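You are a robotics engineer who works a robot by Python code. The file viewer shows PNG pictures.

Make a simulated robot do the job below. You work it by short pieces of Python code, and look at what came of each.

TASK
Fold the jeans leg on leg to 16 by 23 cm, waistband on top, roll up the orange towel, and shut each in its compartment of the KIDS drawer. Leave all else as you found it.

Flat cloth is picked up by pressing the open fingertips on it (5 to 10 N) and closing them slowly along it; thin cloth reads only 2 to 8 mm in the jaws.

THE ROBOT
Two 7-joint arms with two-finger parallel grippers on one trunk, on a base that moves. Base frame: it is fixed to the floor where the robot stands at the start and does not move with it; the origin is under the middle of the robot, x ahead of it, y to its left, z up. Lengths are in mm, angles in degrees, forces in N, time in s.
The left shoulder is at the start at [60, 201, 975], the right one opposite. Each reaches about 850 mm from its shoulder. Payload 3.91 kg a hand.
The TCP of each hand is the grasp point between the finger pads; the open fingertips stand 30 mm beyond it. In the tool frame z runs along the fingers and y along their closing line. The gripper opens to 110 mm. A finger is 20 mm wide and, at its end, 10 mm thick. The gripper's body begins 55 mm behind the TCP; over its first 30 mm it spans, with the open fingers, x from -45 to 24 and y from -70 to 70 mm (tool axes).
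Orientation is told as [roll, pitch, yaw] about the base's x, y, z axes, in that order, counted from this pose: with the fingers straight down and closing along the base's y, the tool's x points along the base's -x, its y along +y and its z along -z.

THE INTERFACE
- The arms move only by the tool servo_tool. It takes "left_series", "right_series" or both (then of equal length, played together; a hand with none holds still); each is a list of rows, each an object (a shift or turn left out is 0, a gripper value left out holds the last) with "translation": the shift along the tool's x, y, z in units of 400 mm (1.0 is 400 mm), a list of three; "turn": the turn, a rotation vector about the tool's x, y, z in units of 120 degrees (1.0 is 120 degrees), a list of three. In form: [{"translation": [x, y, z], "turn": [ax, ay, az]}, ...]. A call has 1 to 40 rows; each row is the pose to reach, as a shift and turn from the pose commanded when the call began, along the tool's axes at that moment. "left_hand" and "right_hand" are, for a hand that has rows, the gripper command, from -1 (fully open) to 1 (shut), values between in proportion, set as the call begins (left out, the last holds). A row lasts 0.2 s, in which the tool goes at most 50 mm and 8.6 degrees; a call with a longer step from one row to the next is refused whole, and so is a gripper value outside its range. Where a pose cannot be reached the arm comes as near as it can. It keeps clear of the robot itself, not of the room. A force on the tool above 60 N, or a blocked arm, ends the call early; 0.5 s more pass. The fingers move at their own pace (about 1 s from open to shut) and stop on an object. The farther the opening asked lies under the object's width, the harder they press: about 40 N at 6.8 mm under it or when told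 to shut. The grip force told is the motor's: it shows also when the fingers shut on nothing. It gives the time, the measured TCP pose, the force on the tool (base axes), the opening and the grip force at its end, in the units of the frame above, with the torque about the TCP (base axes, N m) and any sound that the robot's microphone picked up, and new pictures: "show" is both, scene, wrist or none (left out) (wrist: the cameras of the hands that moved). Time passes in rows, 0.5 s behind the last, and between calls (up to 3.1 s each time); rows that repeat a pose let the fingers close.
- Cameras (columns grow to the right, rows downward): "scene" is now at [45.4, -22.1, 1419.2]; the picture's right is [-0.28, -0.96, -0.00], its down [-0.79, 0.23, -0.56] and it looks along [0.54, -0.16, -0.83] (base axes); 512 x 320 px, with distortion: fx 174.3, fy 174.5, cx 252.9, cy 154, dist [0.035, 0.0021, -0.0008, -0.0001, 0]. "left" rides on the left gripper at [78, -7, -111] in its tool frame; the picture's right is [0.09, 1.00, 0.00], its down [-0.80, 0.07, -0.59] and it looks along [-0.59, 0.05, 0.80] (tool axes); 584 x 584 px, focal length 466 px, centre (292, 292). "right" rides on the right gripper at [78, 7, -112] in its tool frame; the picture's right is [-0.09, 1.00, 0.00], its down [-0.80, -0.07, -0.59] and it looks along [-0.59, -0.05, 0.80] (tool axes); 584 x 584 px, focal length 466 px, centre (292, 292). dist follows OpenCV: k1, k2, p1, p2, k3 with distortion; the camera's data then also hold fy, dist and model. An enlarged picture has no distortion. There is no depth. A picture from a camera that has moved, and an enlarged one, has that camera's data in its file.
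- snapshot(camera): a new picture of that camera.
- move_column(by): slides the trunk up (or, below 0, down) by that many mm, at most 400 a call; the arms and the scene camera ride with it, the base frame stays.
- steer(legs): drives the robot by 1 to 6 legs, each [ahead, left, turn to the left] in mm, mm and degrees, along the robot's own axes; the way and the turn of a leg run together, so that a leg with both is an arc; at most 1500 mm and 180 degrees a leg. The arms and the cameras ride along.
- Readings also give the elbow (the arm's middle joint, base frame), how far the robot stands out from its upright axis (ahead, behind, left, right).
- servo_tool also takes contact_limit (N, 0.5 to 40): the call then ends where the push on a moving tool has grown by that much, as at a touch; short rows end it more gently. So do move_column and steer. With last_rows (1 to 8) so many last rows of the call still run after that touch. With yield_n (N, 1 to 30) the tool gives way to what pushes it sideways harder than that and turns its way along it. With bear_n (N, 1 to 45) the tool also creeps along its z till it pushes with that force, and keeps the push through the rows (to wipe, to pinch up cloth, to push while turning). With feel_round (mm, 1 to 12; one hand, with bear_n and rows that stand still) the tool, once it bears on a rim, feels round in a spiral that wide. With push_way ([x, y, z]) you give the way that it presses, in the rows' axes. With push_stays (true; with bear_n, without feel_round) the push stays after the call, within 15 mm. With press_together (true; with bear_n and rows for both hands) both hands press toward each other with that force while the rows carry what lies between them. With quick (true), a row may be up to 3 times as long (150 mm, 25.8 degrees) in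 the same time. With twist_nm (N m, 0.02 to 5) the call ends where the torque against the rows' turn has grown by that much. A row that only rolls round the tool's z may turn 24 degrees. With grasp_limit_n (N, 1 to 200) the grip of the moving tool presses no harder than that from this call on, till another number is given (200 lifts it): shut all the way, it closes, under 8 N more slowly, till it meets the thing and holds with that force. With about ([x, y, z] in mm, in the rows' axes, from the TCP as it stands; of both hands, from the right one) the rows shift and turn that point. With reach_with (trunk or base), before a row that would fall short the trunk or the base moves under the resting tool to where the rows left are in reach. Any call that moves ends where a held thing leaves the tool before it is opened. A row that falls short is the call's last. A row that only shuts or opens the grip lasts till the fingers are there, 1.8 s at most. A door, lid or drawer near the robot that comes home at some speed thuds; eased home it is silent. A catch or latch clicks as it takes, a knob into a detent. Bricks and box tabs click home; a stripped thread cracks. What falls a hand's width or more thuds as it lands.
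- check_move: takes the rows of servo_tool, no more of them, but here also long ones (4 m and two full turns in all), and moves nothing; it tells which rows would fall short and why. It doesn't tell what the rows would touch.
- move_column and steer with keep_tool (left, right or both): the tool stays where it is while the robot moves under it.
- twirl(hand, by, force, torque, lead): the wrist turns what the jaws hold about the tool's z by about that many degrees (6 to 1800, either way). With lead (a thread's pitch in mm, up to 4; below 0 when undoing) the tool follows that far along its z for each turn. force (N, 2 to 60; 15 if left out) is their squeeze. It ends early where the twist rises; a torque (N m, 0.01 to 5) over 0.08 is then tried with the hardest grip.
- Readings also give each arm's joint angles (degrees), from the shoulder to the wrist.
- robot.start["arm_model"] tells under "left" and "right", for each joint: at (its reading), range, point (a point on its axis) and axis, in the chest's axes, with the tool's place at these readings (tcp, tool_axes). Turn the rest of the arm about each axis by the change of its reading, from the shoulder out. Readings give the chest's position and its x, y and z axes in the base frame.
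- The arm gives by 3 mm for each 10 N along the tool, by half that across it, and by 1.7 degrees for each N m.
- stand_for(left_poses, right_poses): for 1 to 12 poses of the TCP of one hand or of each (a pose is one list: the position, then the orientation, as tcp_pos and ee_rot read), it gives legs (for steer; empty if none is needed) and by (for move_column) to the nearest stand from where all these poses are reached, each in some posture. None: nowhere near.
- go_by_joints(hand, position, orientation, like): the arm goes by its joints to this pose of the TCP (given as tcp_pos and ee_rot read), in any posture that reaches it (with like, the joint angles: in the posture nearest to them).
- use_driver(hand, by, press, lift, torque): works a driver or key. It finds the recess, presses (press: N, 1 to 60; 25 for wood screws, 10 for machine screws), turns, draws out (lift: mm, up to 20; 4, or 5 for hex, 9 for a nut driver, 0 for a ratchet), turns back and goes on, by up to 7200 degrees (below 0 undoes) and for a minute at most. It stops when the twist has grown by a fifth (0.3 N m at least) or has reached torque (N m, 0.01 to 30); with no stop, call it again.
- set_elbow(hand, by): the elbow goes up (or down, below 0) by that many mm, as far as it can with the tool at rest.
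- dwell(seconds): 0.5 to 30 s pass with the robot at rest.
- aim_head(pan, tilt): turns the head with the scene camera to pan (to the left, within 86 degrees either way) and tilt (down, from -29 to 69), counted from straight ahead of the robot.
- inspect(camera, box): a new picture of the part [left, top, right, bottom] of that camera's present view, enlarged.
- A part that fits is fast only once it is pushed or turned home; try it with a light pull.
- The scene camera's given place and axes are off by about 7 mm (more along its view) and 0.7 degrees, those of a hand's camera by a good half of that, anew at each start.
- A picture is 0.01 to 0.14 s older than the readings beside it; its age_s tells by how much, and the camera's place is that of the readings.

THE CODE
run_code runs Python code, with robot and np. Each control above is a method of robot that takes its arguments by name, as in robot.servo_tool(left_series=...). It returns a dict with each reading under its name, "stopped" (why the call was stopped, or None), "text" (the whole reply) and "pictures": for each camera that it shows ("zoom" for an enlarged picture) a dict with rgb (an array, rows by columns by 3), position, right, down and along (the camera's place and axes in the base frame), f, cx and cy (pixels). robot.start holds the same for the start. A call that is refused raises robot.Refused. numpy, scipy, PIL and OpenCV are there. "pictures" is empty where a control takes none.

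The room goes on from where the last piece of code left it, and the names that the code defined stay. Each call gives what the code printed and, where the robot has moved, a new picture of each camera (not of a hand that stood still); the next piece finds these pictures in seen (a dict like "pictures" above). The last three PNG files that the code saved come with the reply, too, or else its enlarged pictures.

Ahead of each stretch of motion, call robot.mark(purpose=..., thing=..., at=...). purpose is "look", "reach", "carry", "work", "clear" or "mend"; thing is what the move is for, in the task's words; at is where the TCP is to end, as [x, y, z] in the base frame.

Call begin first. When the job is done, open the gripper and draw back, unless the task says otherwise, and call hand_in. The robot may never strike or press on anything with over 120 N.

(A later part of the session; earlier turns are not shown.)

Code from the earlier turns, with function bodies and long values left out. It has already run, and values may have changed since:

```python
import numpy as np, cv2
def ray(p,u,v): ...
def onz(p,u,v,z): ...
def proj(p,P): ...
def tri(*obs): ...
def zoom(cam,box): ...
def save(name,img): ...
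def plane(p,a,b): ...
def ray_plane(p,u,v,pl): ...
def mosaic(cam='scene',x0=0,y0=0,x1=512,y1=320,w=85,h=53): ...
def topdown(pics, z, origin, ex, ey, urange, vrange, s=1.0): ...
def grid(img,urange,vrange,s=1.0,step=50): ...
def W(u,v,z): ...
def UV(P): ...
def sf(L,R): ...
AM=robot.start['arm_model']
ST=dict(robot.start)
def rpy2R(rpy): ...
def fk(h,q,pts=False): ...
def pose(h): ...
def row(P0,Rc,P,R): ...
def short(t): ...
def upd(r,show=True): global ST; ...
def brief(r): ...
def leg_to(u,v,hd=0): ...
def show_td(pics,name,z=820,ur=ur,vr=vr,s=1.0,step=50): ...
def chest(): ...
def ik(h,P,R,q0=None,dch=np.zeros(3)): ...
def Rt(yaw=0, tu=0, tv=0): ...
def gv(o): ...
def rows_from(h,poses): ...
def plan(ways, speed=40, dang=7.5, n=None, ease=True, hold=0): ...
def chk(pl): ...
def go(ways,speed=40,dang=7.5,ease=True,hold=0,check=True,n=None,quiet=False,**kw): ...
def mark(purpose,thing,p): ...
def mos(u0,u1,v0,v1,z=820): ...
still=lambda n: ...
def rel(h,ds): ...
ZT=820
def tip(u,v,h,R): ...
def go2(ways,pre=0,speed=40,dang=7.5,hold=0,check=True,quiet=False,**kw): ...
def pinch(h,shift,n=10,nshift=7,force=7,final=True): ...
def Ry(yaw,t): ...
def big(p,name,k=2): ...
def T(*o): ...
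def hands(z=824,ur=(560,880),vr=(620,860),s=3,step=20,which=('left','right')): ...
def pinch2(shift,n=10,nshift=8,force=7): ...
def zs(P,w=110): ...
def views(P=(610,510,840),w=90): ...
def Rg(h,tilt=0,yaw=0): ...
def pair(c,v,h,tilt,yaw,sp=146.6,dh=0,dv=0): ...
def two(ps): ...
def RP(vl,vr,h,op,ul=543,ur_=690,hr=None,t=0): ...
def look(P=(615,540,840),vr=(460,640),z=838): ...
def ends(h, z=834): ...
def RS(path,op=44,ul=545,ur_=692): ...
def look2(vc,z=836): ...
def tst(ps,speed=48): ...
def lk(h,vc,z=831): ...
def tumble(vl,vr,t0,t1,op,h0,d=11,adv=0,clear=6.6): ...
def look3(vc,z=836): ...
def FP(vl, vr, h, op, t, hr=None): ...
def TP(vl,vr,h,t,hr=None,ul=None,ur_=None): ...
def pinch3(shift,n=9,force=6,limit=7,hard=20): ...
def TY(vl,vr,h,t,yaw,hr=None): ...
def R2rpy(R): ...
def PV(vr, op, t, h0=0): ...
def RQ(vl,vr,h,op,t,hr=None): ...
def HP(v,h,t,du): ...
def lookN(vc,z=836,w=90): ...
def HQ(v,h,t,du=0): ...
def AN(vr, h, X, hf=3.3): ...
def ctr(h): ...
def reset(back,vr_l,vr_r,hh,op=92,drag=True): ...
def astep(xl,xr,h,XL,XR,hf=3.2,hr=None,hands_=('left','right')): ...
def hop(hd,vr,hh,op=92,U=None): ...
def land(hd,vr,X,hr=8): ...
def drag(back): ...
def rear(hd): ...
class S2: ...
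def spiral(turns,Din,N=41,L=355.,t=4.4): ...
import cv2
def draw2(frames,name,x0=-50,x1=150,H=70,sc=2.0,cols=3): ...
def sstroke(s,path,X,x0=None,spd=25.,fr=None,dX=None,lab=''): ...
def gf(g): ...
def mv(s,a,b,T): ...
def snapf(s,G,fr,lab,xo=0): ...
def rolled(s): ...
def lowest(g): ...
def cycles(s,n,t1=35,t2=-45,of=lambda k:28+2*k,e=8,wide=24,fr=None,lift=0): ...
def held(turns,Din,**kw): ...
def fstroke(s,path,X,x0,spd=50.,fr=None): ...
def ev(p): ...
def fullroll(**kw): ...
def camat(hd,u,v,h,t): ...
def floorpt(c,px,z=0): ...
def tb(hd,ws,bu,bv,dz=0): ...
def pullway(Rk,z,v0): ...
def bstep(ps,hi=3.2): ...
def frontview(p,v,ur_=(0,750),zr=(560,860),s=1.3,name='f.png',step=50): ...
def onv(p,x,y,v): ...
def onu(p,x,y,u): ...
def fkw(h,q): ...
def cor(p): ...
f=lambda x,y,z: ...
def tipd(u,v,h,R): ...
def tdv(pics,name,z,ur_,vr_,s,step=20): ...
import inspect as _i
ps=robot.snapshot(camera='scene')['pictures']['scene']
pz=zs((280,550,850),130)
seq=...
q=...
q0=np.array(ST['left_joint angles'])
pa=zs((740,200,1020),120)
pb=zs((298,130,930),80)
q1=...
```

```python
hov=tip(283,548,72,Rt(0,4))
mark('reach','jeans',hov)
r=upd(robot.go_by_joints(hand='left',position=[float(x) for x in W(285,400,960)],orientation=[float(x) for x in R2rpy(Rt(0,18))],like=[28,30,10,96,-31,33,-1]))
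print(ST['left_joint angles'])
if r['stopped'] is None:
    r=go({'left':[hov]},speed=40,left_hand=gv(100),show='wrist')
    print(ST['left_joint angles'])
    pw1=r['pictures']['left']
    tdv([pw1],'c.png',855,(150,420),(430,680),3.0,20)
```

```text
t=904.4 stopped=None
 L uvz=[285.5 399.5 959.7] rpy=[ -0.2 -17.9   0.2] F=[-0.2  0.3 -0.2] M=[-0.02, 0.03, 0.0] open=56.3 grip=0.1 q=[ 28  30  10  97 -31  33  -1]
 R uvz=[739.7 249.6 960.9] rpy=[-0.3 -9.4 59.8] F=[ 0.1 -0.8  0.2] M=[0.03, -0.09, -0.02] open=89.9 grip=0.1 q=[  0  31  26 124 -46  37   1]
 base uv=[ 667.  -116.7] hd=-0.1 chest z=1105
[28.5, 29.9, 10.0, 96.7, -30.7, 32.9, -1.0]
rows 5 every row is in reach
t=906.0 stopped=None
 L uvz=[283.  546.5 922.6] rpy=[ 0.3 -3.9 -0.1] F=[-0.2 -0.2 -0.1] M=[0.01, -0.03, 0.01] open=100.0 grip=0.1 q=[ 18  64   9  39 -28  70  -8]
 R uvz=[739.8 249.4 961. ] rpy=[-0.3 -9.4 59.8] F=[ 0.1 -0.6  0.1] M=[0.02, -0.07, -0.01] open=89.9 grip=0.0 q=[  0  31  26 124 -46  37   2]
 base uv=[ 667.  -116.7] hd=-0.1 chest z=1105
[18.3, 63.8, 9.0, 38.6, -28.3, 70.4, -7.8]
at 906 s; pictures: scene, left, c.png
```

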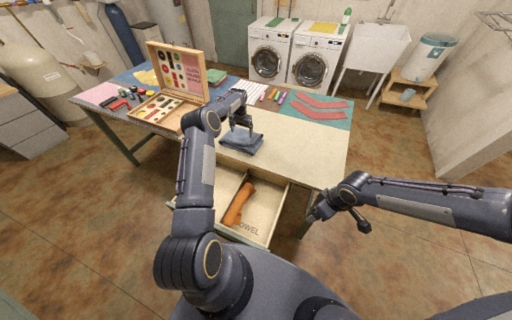

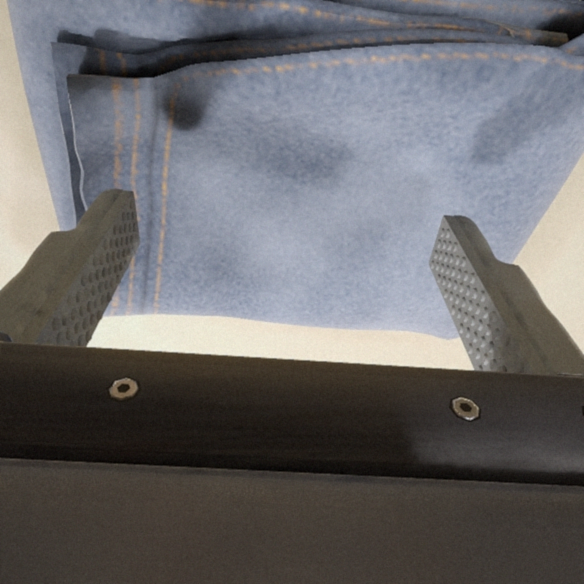

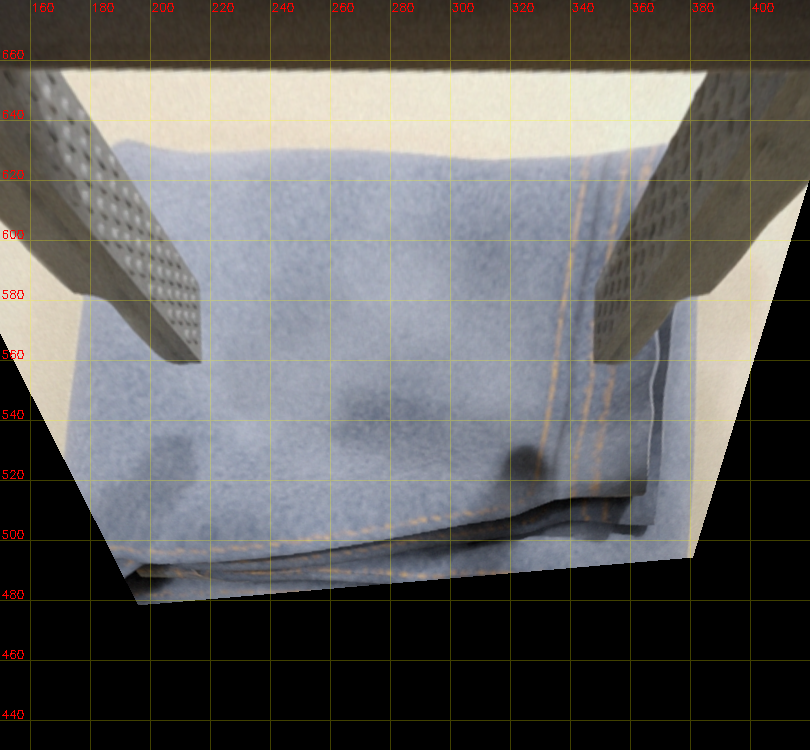

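```python
pr=tip(272,548,30,Rt(0,0))
mark('reach','jeans',pr)
r=go({'left':[tip(274,548,50,Rt(0,1)),pr]},speed=18,left_hand=gv(84))
mark('work','jeans',tip(272,548,20,Rt(0,0)))
r=upd(robot.servo_tool(left_series=still(4),bear_n=7,show='wrist'))
pz=zs((280,550,850),110);save('b.png',cv2.resize(pz['rgb'],None,fx=2,fy=2))
```

```text
rows 4 every row is in reach
t=907.2 stopped=None
 L uvz=[272.2 548.3 879.1] rpy=[ 0.   0.  -0.1] F=[ 0.2 -0.4 -0.1] M=[0.04, 0.0, 0.02] open=84.1 grip=0.2 q=[ 19  73   8  27 -28  76 -11]
 R uvz=[739.8 249.8 960.9] rpy=[-0.3 -9.4 59.8] F=[-0.  -0.6  0.2] M=[0.01, -0.08, 0.0] open=89.9 grip=0.1 q=[  0  31  26 124 -46  37   1]
 base uv=[ 667.  -116.7] hd=-0.1 chest z=1105
t=908.3 stopped=None
 L uvz=[271.9 548.1 871. ] rpy=[ 0.   0.  -0.1] F=[ 0.3 -0.4  2.6] M=[0.07, 0.02, 0.01] open=83.8 grip=0.0 q=[ 19  74   8  27 -28  75 -11]
 R uvz=[739.9 249.7 960.8] rpy=[-0.3 -9.4 59.8] F=[ 0.1 -0.4  0.2] M=[0.01, -0.06, 0.0] open=89.9 grip=0.1 q=[  0  31  26 124 -46  37   1]
 base uv=[ 667.  -116.7] hd=-0.1 chest z=1105
at 908 s; pictures: scene, left, b.png
```

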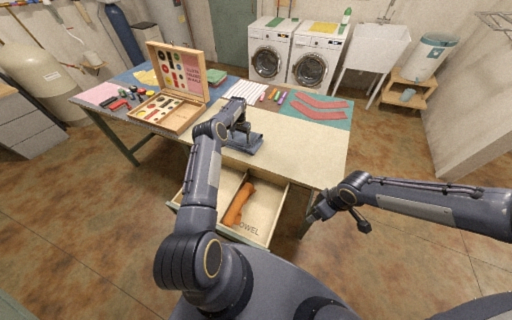

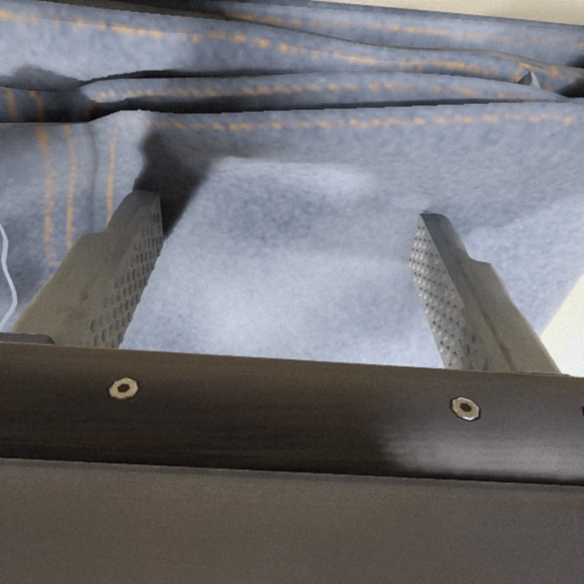

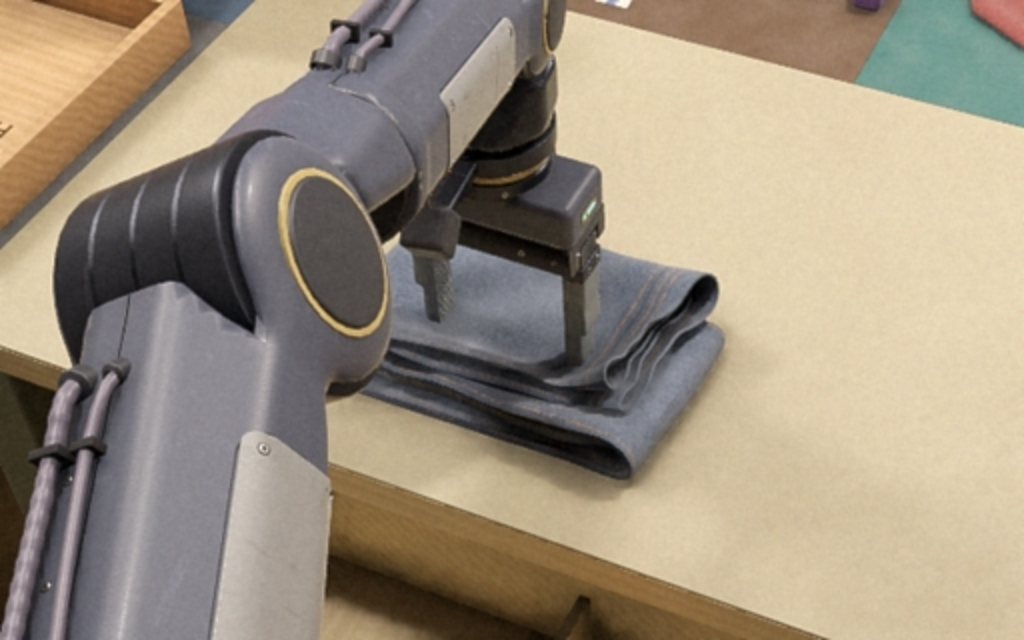

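```python
P,R=pose('left');z0=UV(P)[2]
mark('work','jeans',(260,543,z0))
pl=plan({'left':[(260,543,z0,Rt(-30,0))]},speed=10,dang=4.5)
pl['left_series']=still(3)+pl['left_series']
print(chk(pl))
r=upd(robot.servo_tool(**pl,bear_n=7,show='wrist'))
pz=zs((270,540,850),110);save('b.png',cv2.resize(pz['rgb'],None,fx=2,fy=2))
```

```text
rows 11 every row is in reach
True
t=910.9 stopped=None
 L uvz=[260.7 543.4 867.4] rpy=[  0.2  -0.5 -29.4] F=[1.1 0.1 6.5] M=[0.08, 0.02, 0.16] open=83.8 grip=0.1 q=[ 21  73  11  28 -30  74 -41]
 R uvz=[740.1 249.6 960.9] rpy=[-0.3 -9.4 59.8] F=[ 0.  -0.5  0.2] M=[0.01, -0.07, 0.0] open=89.9 grip=0.1 q=[  0  31  26 124 -46  37   1]
 base uv=[ 667.  -116.7] hd=-0.1 chest z=1105
at 912 s; pictures: scene, left, b.png
```

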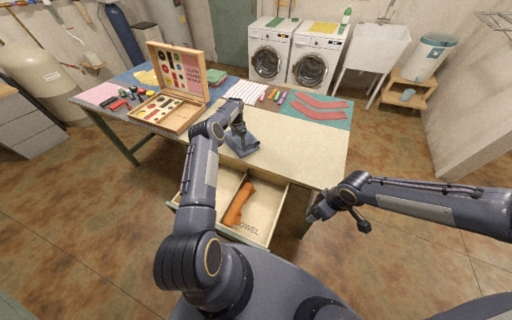

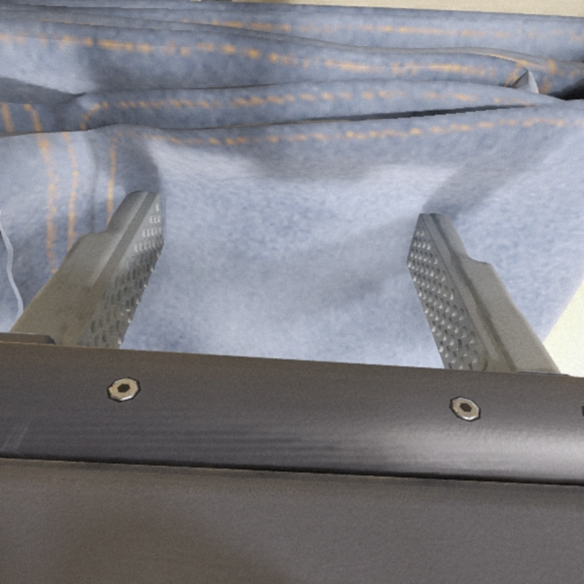

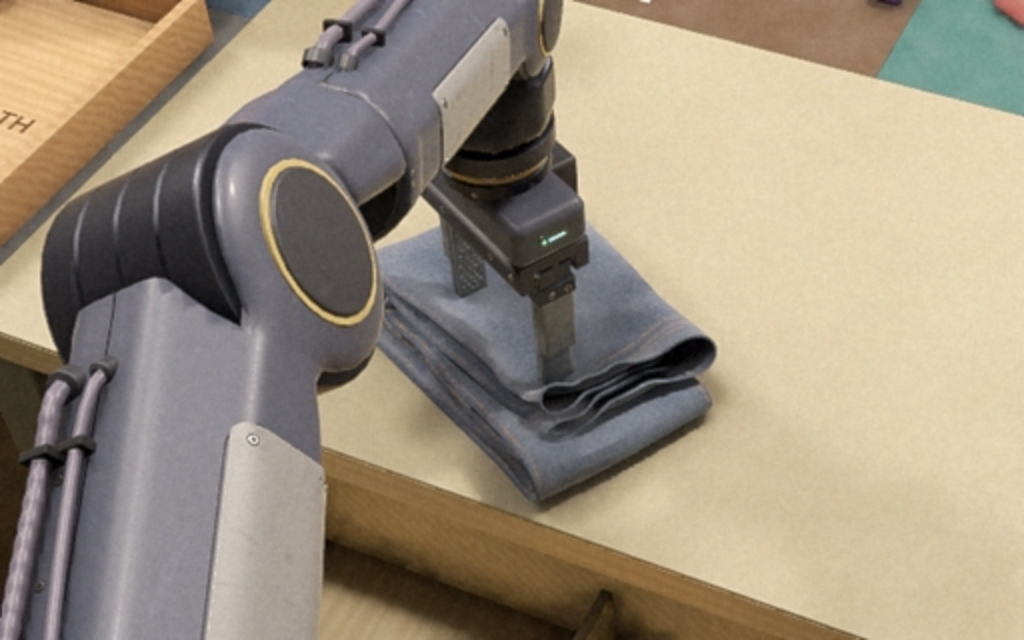

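```python
P,R=pose('left');z0=UV(P)[2]
mark('work','jeans',(232,486,z0))
r=go({'left':[(244,530,z0,Rt(-68,0)),(235,510,z0,Rt(-89,0)),(232,486,z0,Rt(-92,0))]},speed=11,dang=5,bear_n=6.5,show='wrist')
pz=zs((232,440,840),110);save('b.png',cv2.resize(pz['rgb'],None,fx=2,fy=2))
tdv([cor(pz)],'c.png',835,(120,360),(320,640),3.0,20)
```

```text
rows 16 every row is in reach
t=917.0 stopped=None
 L uvz=[230.9 487.2 867.5] rpy=[  0.   -0.4 -92.3] F=[0.6 2.  5.9] M=[0.05, -0.07, 0.02] open=83.8 grip=0.0 q=[  30   62   16   49  -36   66 -101]
 R uvz=[740.  249.6 960.9] rpy=[-0.3 -9.4 59.8] F=[-0.1 -0.6  0.3] M=[-0.01, -0.08, -0.01] open=89.9 grip=0.0 q=[  0  31  26 124 -46  37   1]
 base uv=[ 667.  -116.7] hd=-0.1 chest z=1105
at 918 s; pictures: scene, left, b.png, c.png
```

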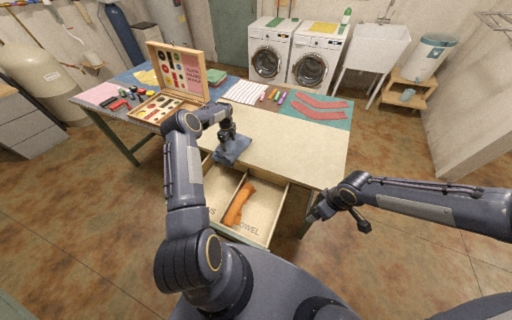

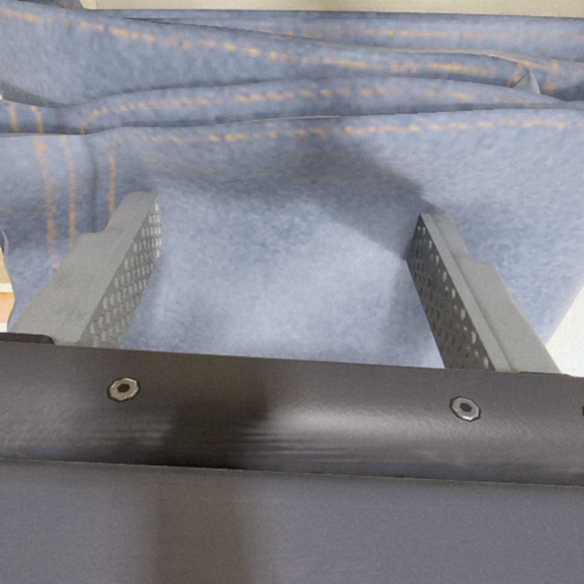

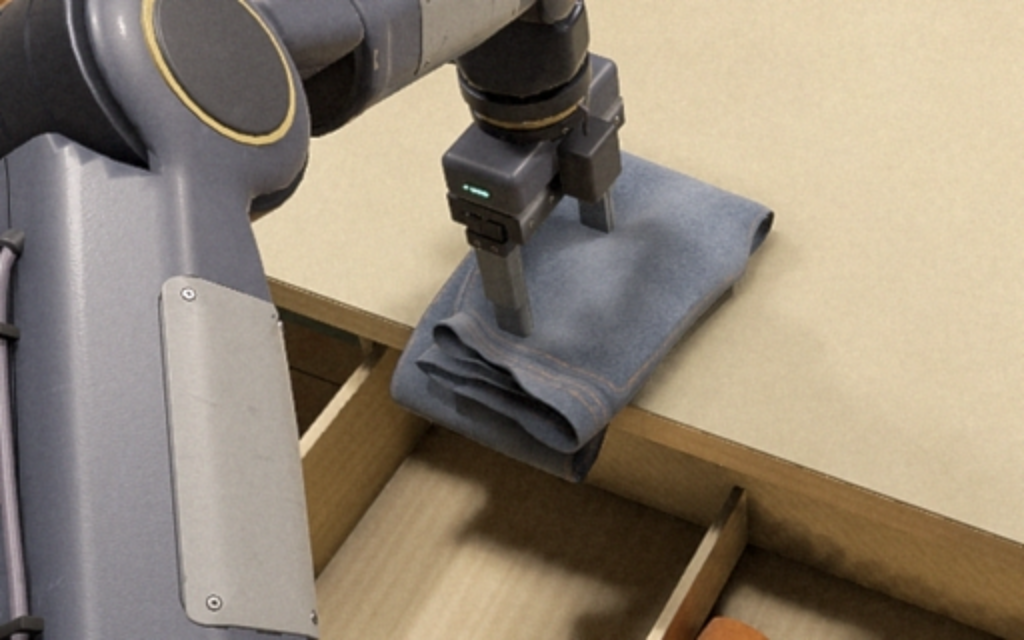

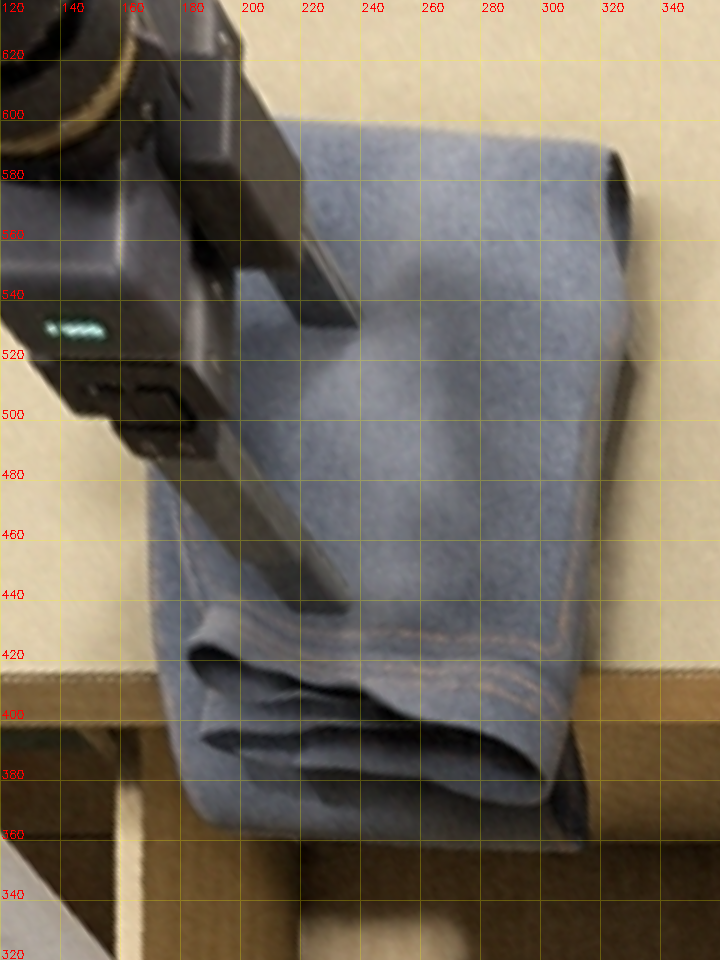

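```python
P,R=pose('left');u0,v0,z0=UV(P)
mark('work','jeans',(231,476,z0))
r=go({'left':[(231,476,z0,Rt(-91,0))]},speed=6,bear_n=6)
bk=tip(240,392,88,Rg('left',26))
mark('reach','jeans',bk)
r=go({'left':[(231,475,z0+28,Rt(-91,0)),(233,452,928,Rg('left',8)),bk]},speed=26,show='wrist')
pw2=r['pictures']['left']
pz=zs((232,440,840),110);save('b.png',cv2.resize(pz['rgb'],None,fx=2,fy=2))
tdv([pw2],'c.png',820,(120,360),(320,560),3.0,20)
```

```text
rows 3 every row is in reach
t=920.6 stopped=None
 L uvz=[231.7 475.9 867.2] rpy=[  0.1   0.4 -91.4] F=[0.1 1.2 6.1] M=[0.06, -0.11, 0.0] open=83.8 grip=0.1 q=[ 30  60  16  54 -37  63 -99]
 R uvz=[739.9 249.7 960.9] rpy=[-0.3 -9.4 59.8] F=[-0.1 -0.6  0.2] M=[-0.01, -0.09, 0.0] open=89.9 grip=0.0 q=[  0  31  26 124 -46  37   1]
 base uv=[ 667.  -116.7] hd=-0.1 chest z=1105
rows 7 every row is in reach
t=923.2 stopped=None
 L uvz=[240.  378.1 933.4] rpy=[ 25.5   0.1 -89.7] F=[-0.1  0.3 -0.2] M=[-0.02, 0.03, -0.01] open=84.1 grip=0.0 q=[ 45  30  19 102 -36  20 -95]
 R uvz=[739.7 250.  960.8] rpy=[-0.3 -9.3 59.8] F=[-0.2 -0.6  0.1] M=[-0.01, -0.09, 0.0] open=89.9 grip=0.1 q=[  0  31  26 124 -46  37   1]
 base uv=[ 667.  -116.7] hd=-0.1 chest z=1105
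at 923 s; pictures: scene, left, b.png, c.png
```

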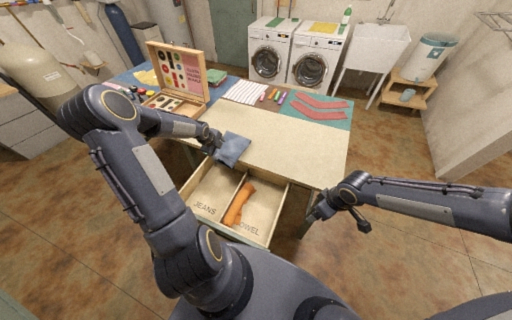

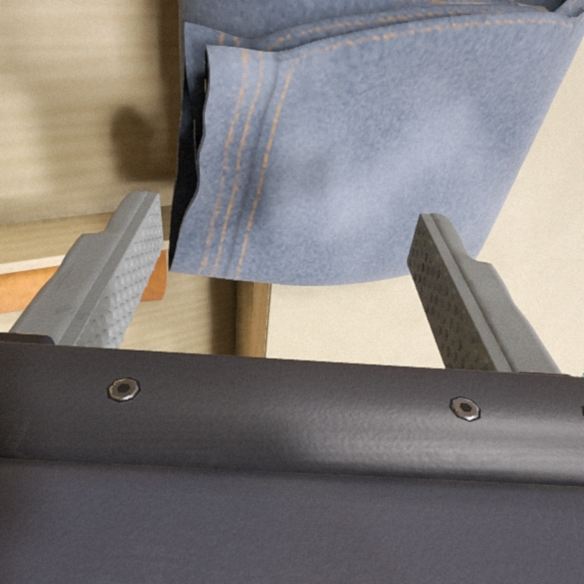

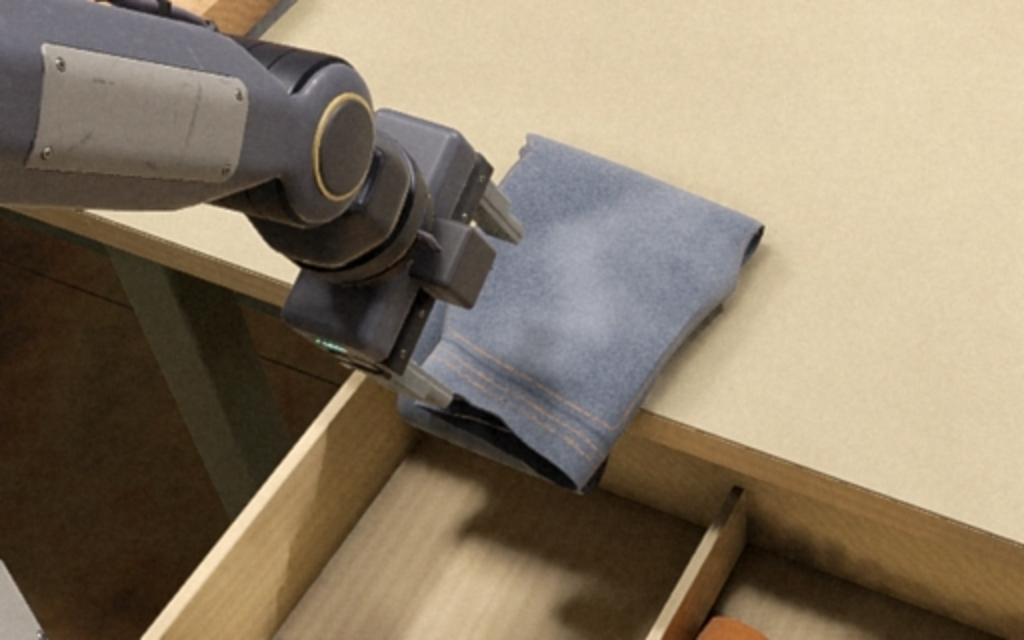

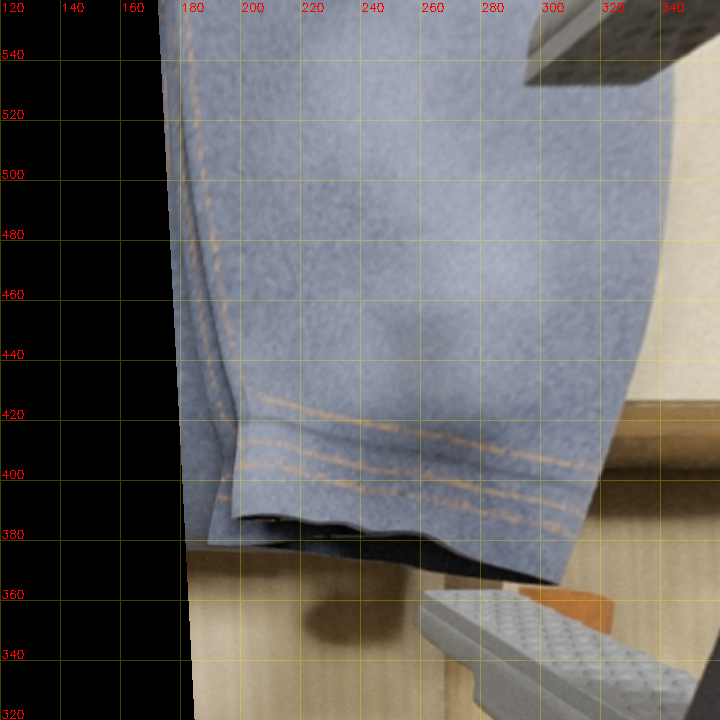

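```python
pzc=cor(pz)
print('wb right tip',tri([(pw2,170,271),(pzc,291,246)]) if 0 else '')
print(UV(pw2['position']),UV(pzc['position']))
def tri2(a,b):
    (o1,d1),(o2,d2)=ray(*a),ray(*b)
    t=np.linalg.lstsq(np.c_[d1,-d2],o2-o1,rcond=None)[0];p1,p2=o1+t[0]*d1,o2+t[1]*d2
    return UV((p1+p2)/2).round(1),round(np.linalg.norm(p1-p2),1)
print('right tip',tri2((pw2,170,271),(pzc,291,245)))
print('stitch right',tri2((pw2,238,278),(pzc,307,214)))
print('stitch left',tri2((pw2,295,60),(pzc,226,168)))
for z in (820,810,800,790,780):
    print(z,'foldR left',UV(onz(pzc,202,209,z)).round(0),'mid',UV(onz(pzc,245,228,z)).round(0),'| wrist end',UV(onz(pw2,178,10,z)).round(0),UV(onz(pw2,177,140,z)).round(0))
pz2=zs((240,400,820),60);save('b.png',cv2.resize(pz2['rgb'],None,fx=2,fy=2))
```

```text
wb right tip 
[ 162.2  323.8 1031.2] [ 631.8  -68.  1557.3]
right tip (array([310.5, 366.4, 813.8]), np.float64(1.4))
stitch right (array([312.9, 401.5, 829.1]), np.float64(0.2))
stitch left (array([198.6, 418.8, 838.5]), np.float64(3.3))
820 foldR left [195. 365. 820.] mid [254. 361. 820.] | wrist end [185. 377. 820.] [236. 373. 820.]
810 foldR left [189. 371. 810.] mid [249. 367. 810.] | wrist end [186. 379. 810.] [240. 376. 810.]
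800 foldR left [184. 376. 800.] mid [244. 373. 800.] | wrist end [187. 382. 800.] [243. 378. 800.]
790 foldR left [178. 382. 790.] mid [239. 379. 790.] | wrist end [188. 384. 790.] [247. 381. 790.]
780 foldR left [172. 388. 780.] mid [234. 385. 780.] | wrist end [189. 387. 780.] [250. 383. 780.]
at 923 s; pictures: b.png
```

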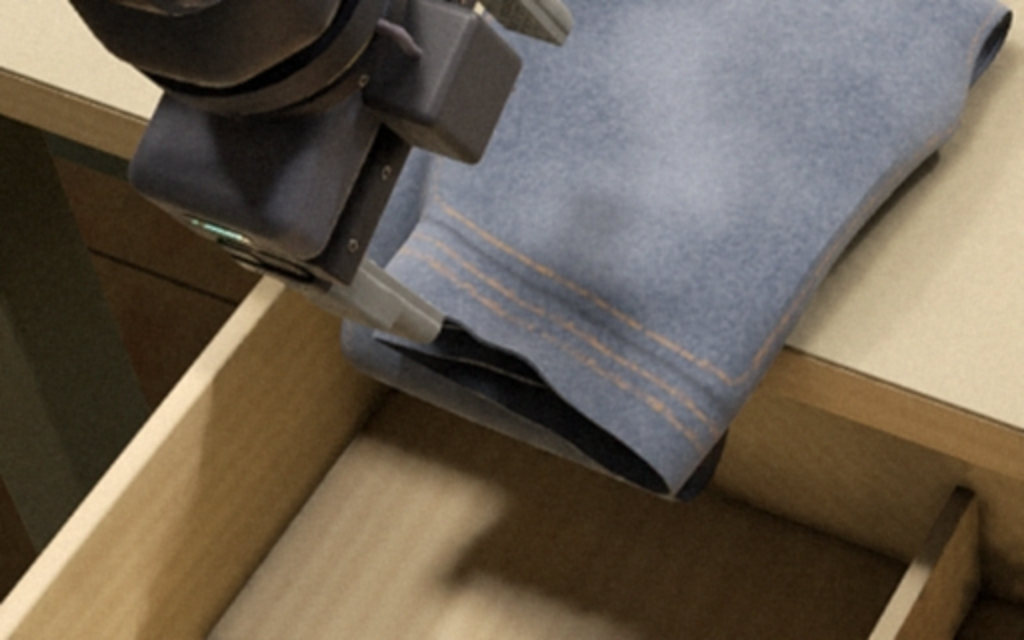

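```python
def tz(u,v,z,R): return tip(u,v,z-ZT,R)
pre=tz(248,338,816,Rg('left',72))
q0=np.array(ST['left_joint angles'])
q1,e=ik('left',W(*pre[:3]),pre[3],[72,50,20,120,-49,-50,-108]);print(q1.round(0),e)
for t in np.linspace(0,1,7):
    p,R=fkw('left',q0+(q1-q0)*t);z=UV(R[:,2]);y=UV(R[:,1]);y=y*np.sign(y[2]);print(round(t,2),'tips',(p+30*z).round(0),'lower',(p+30*z-52*y).round(0),'upper',(p+30*z+42*y).round(0),z.round(2))
q=q1
for n,w in [('grip',tz(248,422,830,Rg('left',75))),('l1',tz(245,425,880,Rg('left',62))),('l2',tz(240,405,950,Rg('left',48))),('l3',tz(236,375,980,Rg('left',42))),('d1',tz(234,362,900,Rg('left',38))),('d2',tz(234,365,815,Rg('left',35))),('d3',tz(234,320,735,Rg('left',35))),('d4',tz(234,262,682,Rg('left',33)))]:
    q,e=ik('left',W(*w[:3]),w[3],q);print(n,np.round(w[:3]),q.round(0),round(e,1))
```

```text
[  73.   60.   17.  115.  -58.  -57. -114.] 0.0007399655321470308
0.0 tips [239. 390. 907.] lower [239. 343. 885.] upper [239. 428. 926.] [-0.   0.4 -0.9]
0.17 tips [231. 391. 871.] lower [229. 347. 844.] upper [232. 427. 893.] [ 0.   0.5 -0.8]
0.33 tips [229. 388. 842.] lower [226. 347. 810.] upper [232. 421. 868.] [ 0.   0.6 -0.8]
0.5 tips [232. 381. 822.] lower [229. 345. 784.] upper [235. 410. 852.] [ 0.1  0.7 -0.7]
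0.67 tips [238. 370. 810.] lower [235. 340. 768.] upper [240. 394. 844.] [ 0.1  0.8 -0.6]
0.83 tips [244. 356. 809.] lower [242. 332. 762.] upper [245. 375. 846.] [ 0.   0.9 -0.5]
1.0 tips [248. 338. 816.] lower [248. 322. 767.] upper [248. 351. 856.] [-0.   0.9 -0.3]
grip [248. 393. 838.] [  65.   62.   22.  106.  -51.  -52. -112.] 0.0
l1 [245. 399. 894.] [  59.   45.   22.  111.  -39.  -34. -109.] 0.0
l2 [240. 383. 970.] [  60.   28.   30.  112.  -35.   -6. -102.] 0.0
l3 [ 236.  355. 1002.] [  72.   21.   43.  113.  -31.    7. -105.] 0.0
d1 [234. 344. 924.] [ 78.  37.  51. 113. -99.  14. -48.] 0.0
d2 [234. 348. 840.] [  78.   54.   50.  109. -117.   22.  -41.] 0.0
d3 [234. 303. 760.] [  88.   69.   52.  109. -137.   26.  -38.] 0.0
d4 [234. 246. 707.] [  96.   76.   49.  110. -147.   26.  -40.] 0.0
at 923 s; pictures: none, as the robot has not moved
```

```python
pre=tz(248,300,850,Rg('left',62))
q1,e=ik('left',W(*pre[:3]),pre[3],[72,45,17,125,-55,-45,-108]);print(q1.round(0),e)
for t in np.linspace(0,1,7):
    p,R=fkw('left',q0+(q1-q0)*t);z=UV(R[:,2]);y=UV(R[:,1]);y=y*np.sign(y[2]);print(round(t,2),'tips',(p+30*z).round(0),'lower',(p+30*z-52*y).round(0),'upper',(p+30*z+42*y).round(0),z.round(2))
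```

```text
[  74.   45.   16.  125.  -54.  -48. -110.] 0.00030500246091859243
0.0 tips [239. 390. 907.] lower [239. 343. 885.] upper [239. 428. 926.] [-0.   0.4 -0.9]
0.17 tips [231. 379. 880.] lower [229. 335. 853.] upper [232. 415. 901.] [ 0.   0.5 -0.9]
0.33 tips [228. 366. 858.] lower [226. 324. 828.] upper [230. 400. 883.] [ 0.   0.6 -0.8]
0.5 tips [230. 351. 844.] lower [227. 312. 809.] upper [232. 382. 872.] [ 0.   0.7 -0.8]
0.67 tips [235. 335. 838.] lower [233. 300. 799.] upper [237. 363. 869.] [ 0.   0.7 -0.7]
0.83 tips [242. 318. 840.] lower [240. 288. 797.] upper [243. 342. 874.] [ 0.   0.8 -0.6]
1.0 tips [248. 300. 850.] lower [248. 276. 804.] upper [248. 320. 887.] [-0.   0.9 -0.5]
at 923 s; pictures: none, as the robot has not moved
```

```python
grip=tz(248,421,830,Rg('left',75))
mark('reach','jeans',grip)
r=upd(robot.go_by_joints(hand='left',position=[float(x) for x in W(*pre[:3])],orientation=[float(x) for x in R2rpy(pre[3])],like=[float(x) for x in q1]))
if r['stopped'] is None:
    r=go({'left':[tz(248,335,818,Rg('left',73)),tz(248,378,812,Rg('left',75))]},speed=22,left_hand=gv(106),show='wrist')
    pw3=r['pictures']['left']
    pz2=zs((240,400,820),70);save('b.png',cv2.resize(pz2['rgb'],None,fx=2,fy=2))
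```

```text
t=925.9 stopped=None
 L uvz=[248.  273.2 863.5] rpy=[ 62.    0.1 -90.2] F=[-0.5  0.1 -0.2] M=[-0.02, -0.01, -0.04] open=84.1 grip=0.0 q=[  72   45   14  125  -55  -50 -109]
 R uvz=[739.4 249.7 960.8] rpy=[-0.3 -9.3 59.8] F=[ 0.1 -0.6  0.1] M=[0.03, -0.08, 0.0] open=89.9 grip=0.1 q=[  0  31  25 124 -46  37   1]
 base uv=[ 667.  -116.7] hd=-0.1 chest z=1106
rows 6 every row is in reach
t=927.6 stopped=None
 L uvz=[248.4 349.9 819.9] rpy=[ 74.9   0.  -90. ] F=[-0.1 -0.2  0.1] M=[0.01, 0.02, 0.01] open=106.1 grip=0.1 q=[  68   63   17  109  -56  -58 -112]
 R uvz=[739.4 249.7 960.8] rpy=[-0.3 -9.3 59.8] F=[ 0.1 -0.7  0.1] M=[0.03, -0.08, 0.0] open=89.9 grip=0.0 q=[  0  31  25 124 -46  37   2]
 base uv=[ 667.  -116.7] hd=-0.1 chest z=1106
at 928 s; pictures: scene, left, b.png
```

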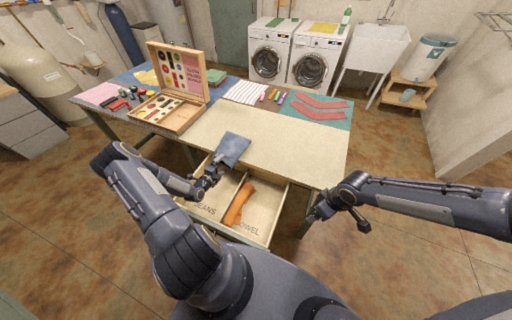

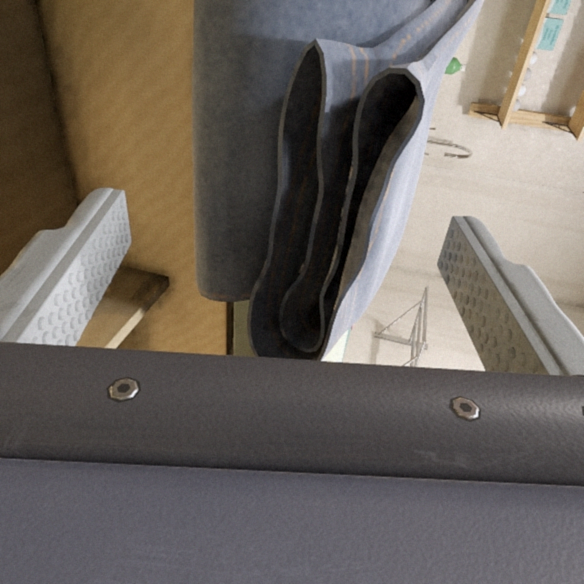

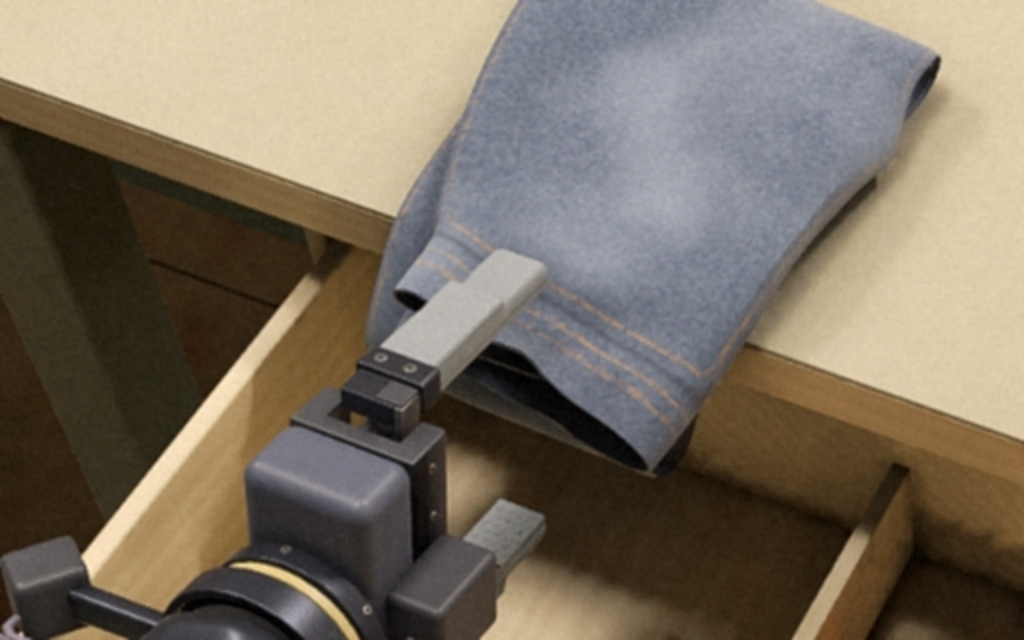

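```python
grip=tz(248,423,830,Rg('left',75))
r=go({'left':[tz(248,405,816,Rg('left',75)),grip]},speed=16,contact_limit=6)
if r['stopped'] is None:
    r=upd(robot.servo_tool(left_series=still(1),left_hand=1,show='wrist'))
    pz2=zs((240,420,820),70);save('b.png',cv2.resize(pz2['rgb'],None,fx=2,fy=2))
```

```text
rows 5 every row is in reach
t=929.9 stopped=None
 L uvz=[247.6 393.3 838.3] rpy=[ 74.8   0.  -90. ] F=[ 0.1 -0.4 -0.8] M=[0.0, 0.01, 0.01] open=106.1 grip=0.1 q=[  64   61   20  106  -51  -53 -111]
 R uvz=[739.4 249.8 960.8] rpy=[-0.3 -9.3 59.8] F=[ 0.1 -0.7  0. ] M=[0.04, -0.08, 0.0] open=89.9 grip=0.0 q=[  0  31  25 124 -46  37   1]
 base uv=[ 667.  -116.7] hd=-0.1 chest z=1106
t=932.0 stopped=None
 L uvz=[246.9 392.5 838.5] rpy=[ 75.    0.  -89.8] F=[-0.1 -3.4  0.9] M=[-0.03, 0.09, 0.0] open=14.2 grip=38.5 q=[  64   61   20  106  -51  -54 -111]
 R uvz=[739.5 249.7 960.8] rpy=[-0.3 -9.3 59.8] F=[ 0.2 -0.6  0. ] M=[0.04, -0.08, 0.0] open=89.9 grip=0.0 q=[  0  31  25 124 -46  37   1]
 base uv=[ 667.  -116.7] hd=-0.1 chest z=1106
at 933 s; pictures: scene, left, b.png
```

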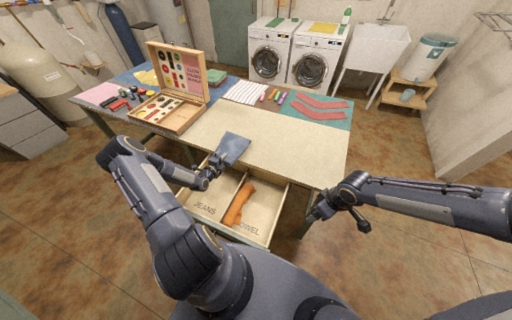

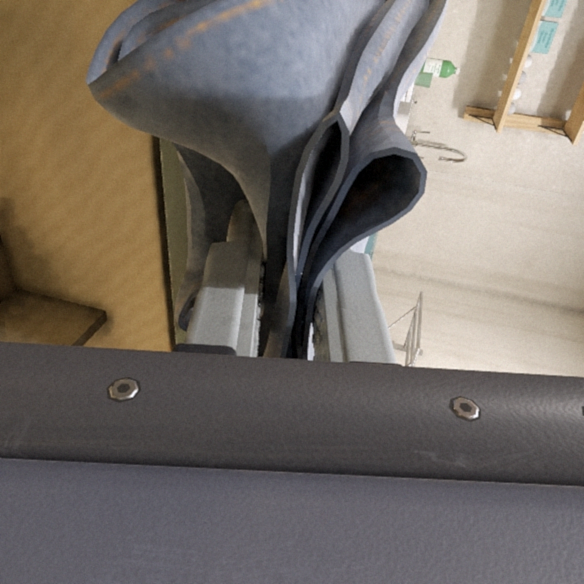

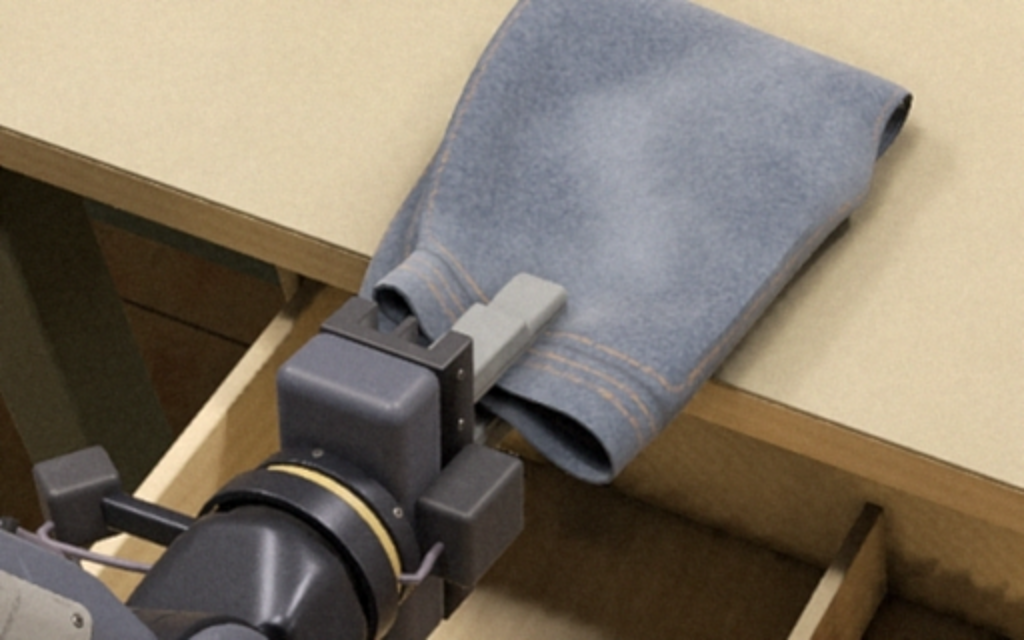

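```python
top=tz(236,385,972,Rg('left',50))
mark('carry','jeans',top)
r=go({'left':[tz(246,416,846,Rg('left',73)),tz(243,422,900,Rg('left',62)),tz(239,408,948,Rg('left',54)),top]},speed=20,dang=4,show='wrist')
pz2=zs((240,420,900),90);save('b.png',cv2.resize(pz2['rgb'],None,fx=2,fy=2))
```

```text
rows 10 every row is in reach
t=936.9 stopped=None
 L uvz=[235.7 362.9 990.7] rpy=[ 50.1  -0.2 -90. ] F=[ 0.1 -0.1 -2.6] M=[0.05, -0.06, 0.01] open=13.9 grip=36.6 q=[ 70  24  38 116 -52  -7 -86]
 R uvz=[739.4 249.9 960.8] rpy=[-0.3 -9.3 59.8] F=[ 0.1 -0.6  0.1] M=[0.03, -0.07, 0.0] open=89.9 grip=0.0 q=[  0  31  25 124 -46  37   1]
 base uv=[ 667.  -116.7] hd=-0.1 chest z=1106
at 938 s; pictures: scene, left, b.png
```

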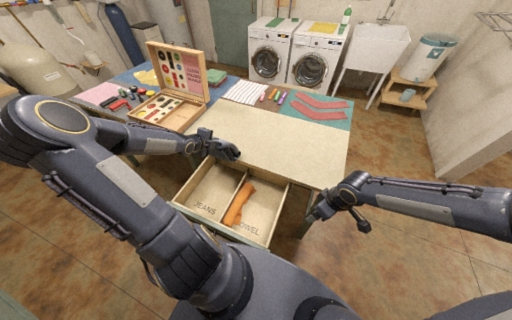

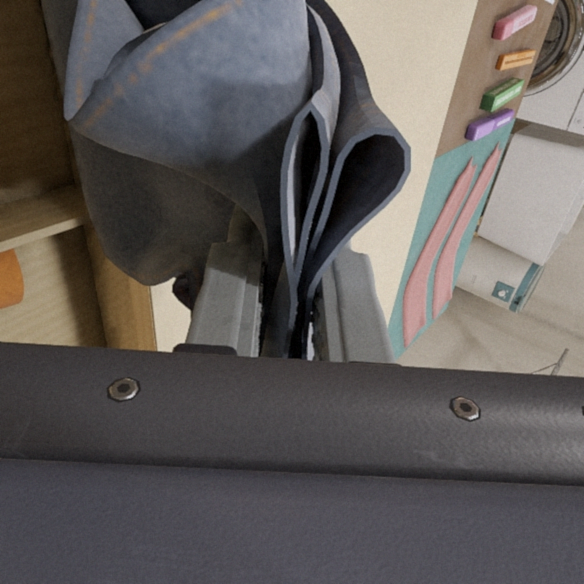

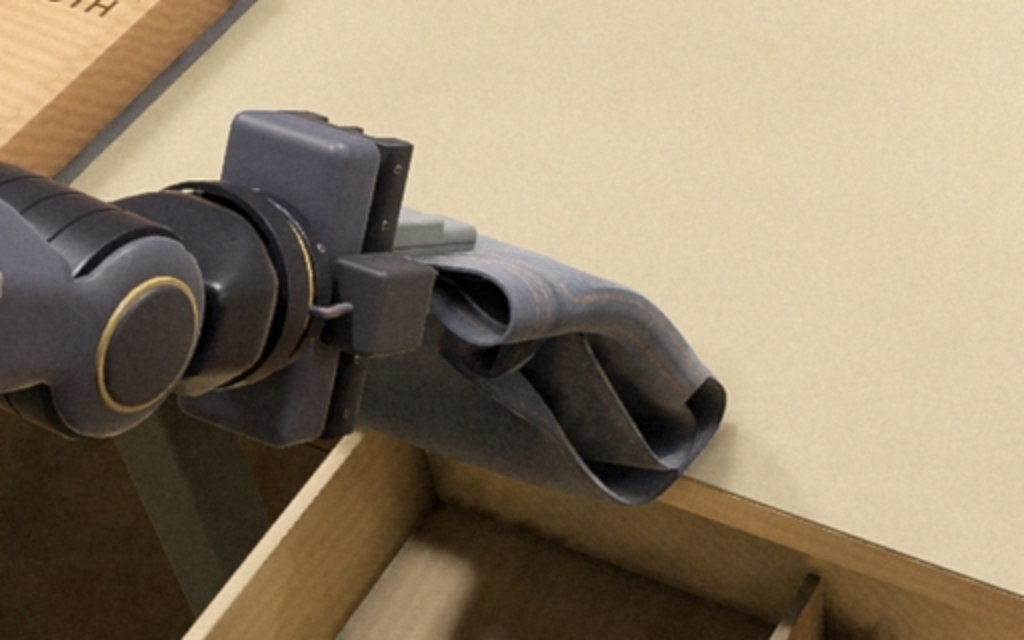

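```python
c=cor(pz2)
for nm,(x,y) in dict(front=(575,455),bot1=(630,503),bot2=(685,470),back=(724,405),seam=(712,378),hem=(672,468),hemtop=(585,335),mid=(640,298),wb=(500,345)).items():
    print(nm,[onu(c,x/2,y/2,u).round(0) for u in (295,310,325)])
pw4=seen['left']
print(tri2((pw4,152,285),(c,315,251)))
pl_=zoom('left',[0,0,420,420]);save('a.png',cv2.resize(pl_['rgb'],None,fx=1.5,fy=1.5))
pz3=zs((290,420,880),50);save('b.png',cv2.resize(pz3['rgb'],None,fx=2,fy=2))
```

```text
front [array([295., 367., 894.]), array([310., 348., 924.]), array([325., 329., 954.])]
bot1 [array([295., 402., 820.]), array([310., 381., 853.]), array([325., 360., 885.])]
bot2 [array([295., 452., 787.]), array([310., 429., 821.]), array([325., 406., 855.])]
back [array([295., 495., 790.]), array([310., 470., 824.]), array([325., 445., 859.])]
seam [array([295., 486., 820.]), array([310., 461., 853.]), array([325., 437., 886.])]
hem [array([295., 441., 801.]), array([310., 418., 835.]), array([325., 395., 869.])]
hemtop [array([295., 389., 950.]), array([310., 368., 977.]), array([ 325.,  348., 1004.])]
mid [array([295., 433., 929.]), array([310., 410., 957.]), array([325., 388., 985.])]
wb [array([295., 334., 998.]), array([ 310.,  316., 1023.]), array([ 325.,  299., 1048.])]
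(array([314.1, 383.9, 868. ]), np.float64(20.9))
at 938 s; pictures: a.png, b.png
```

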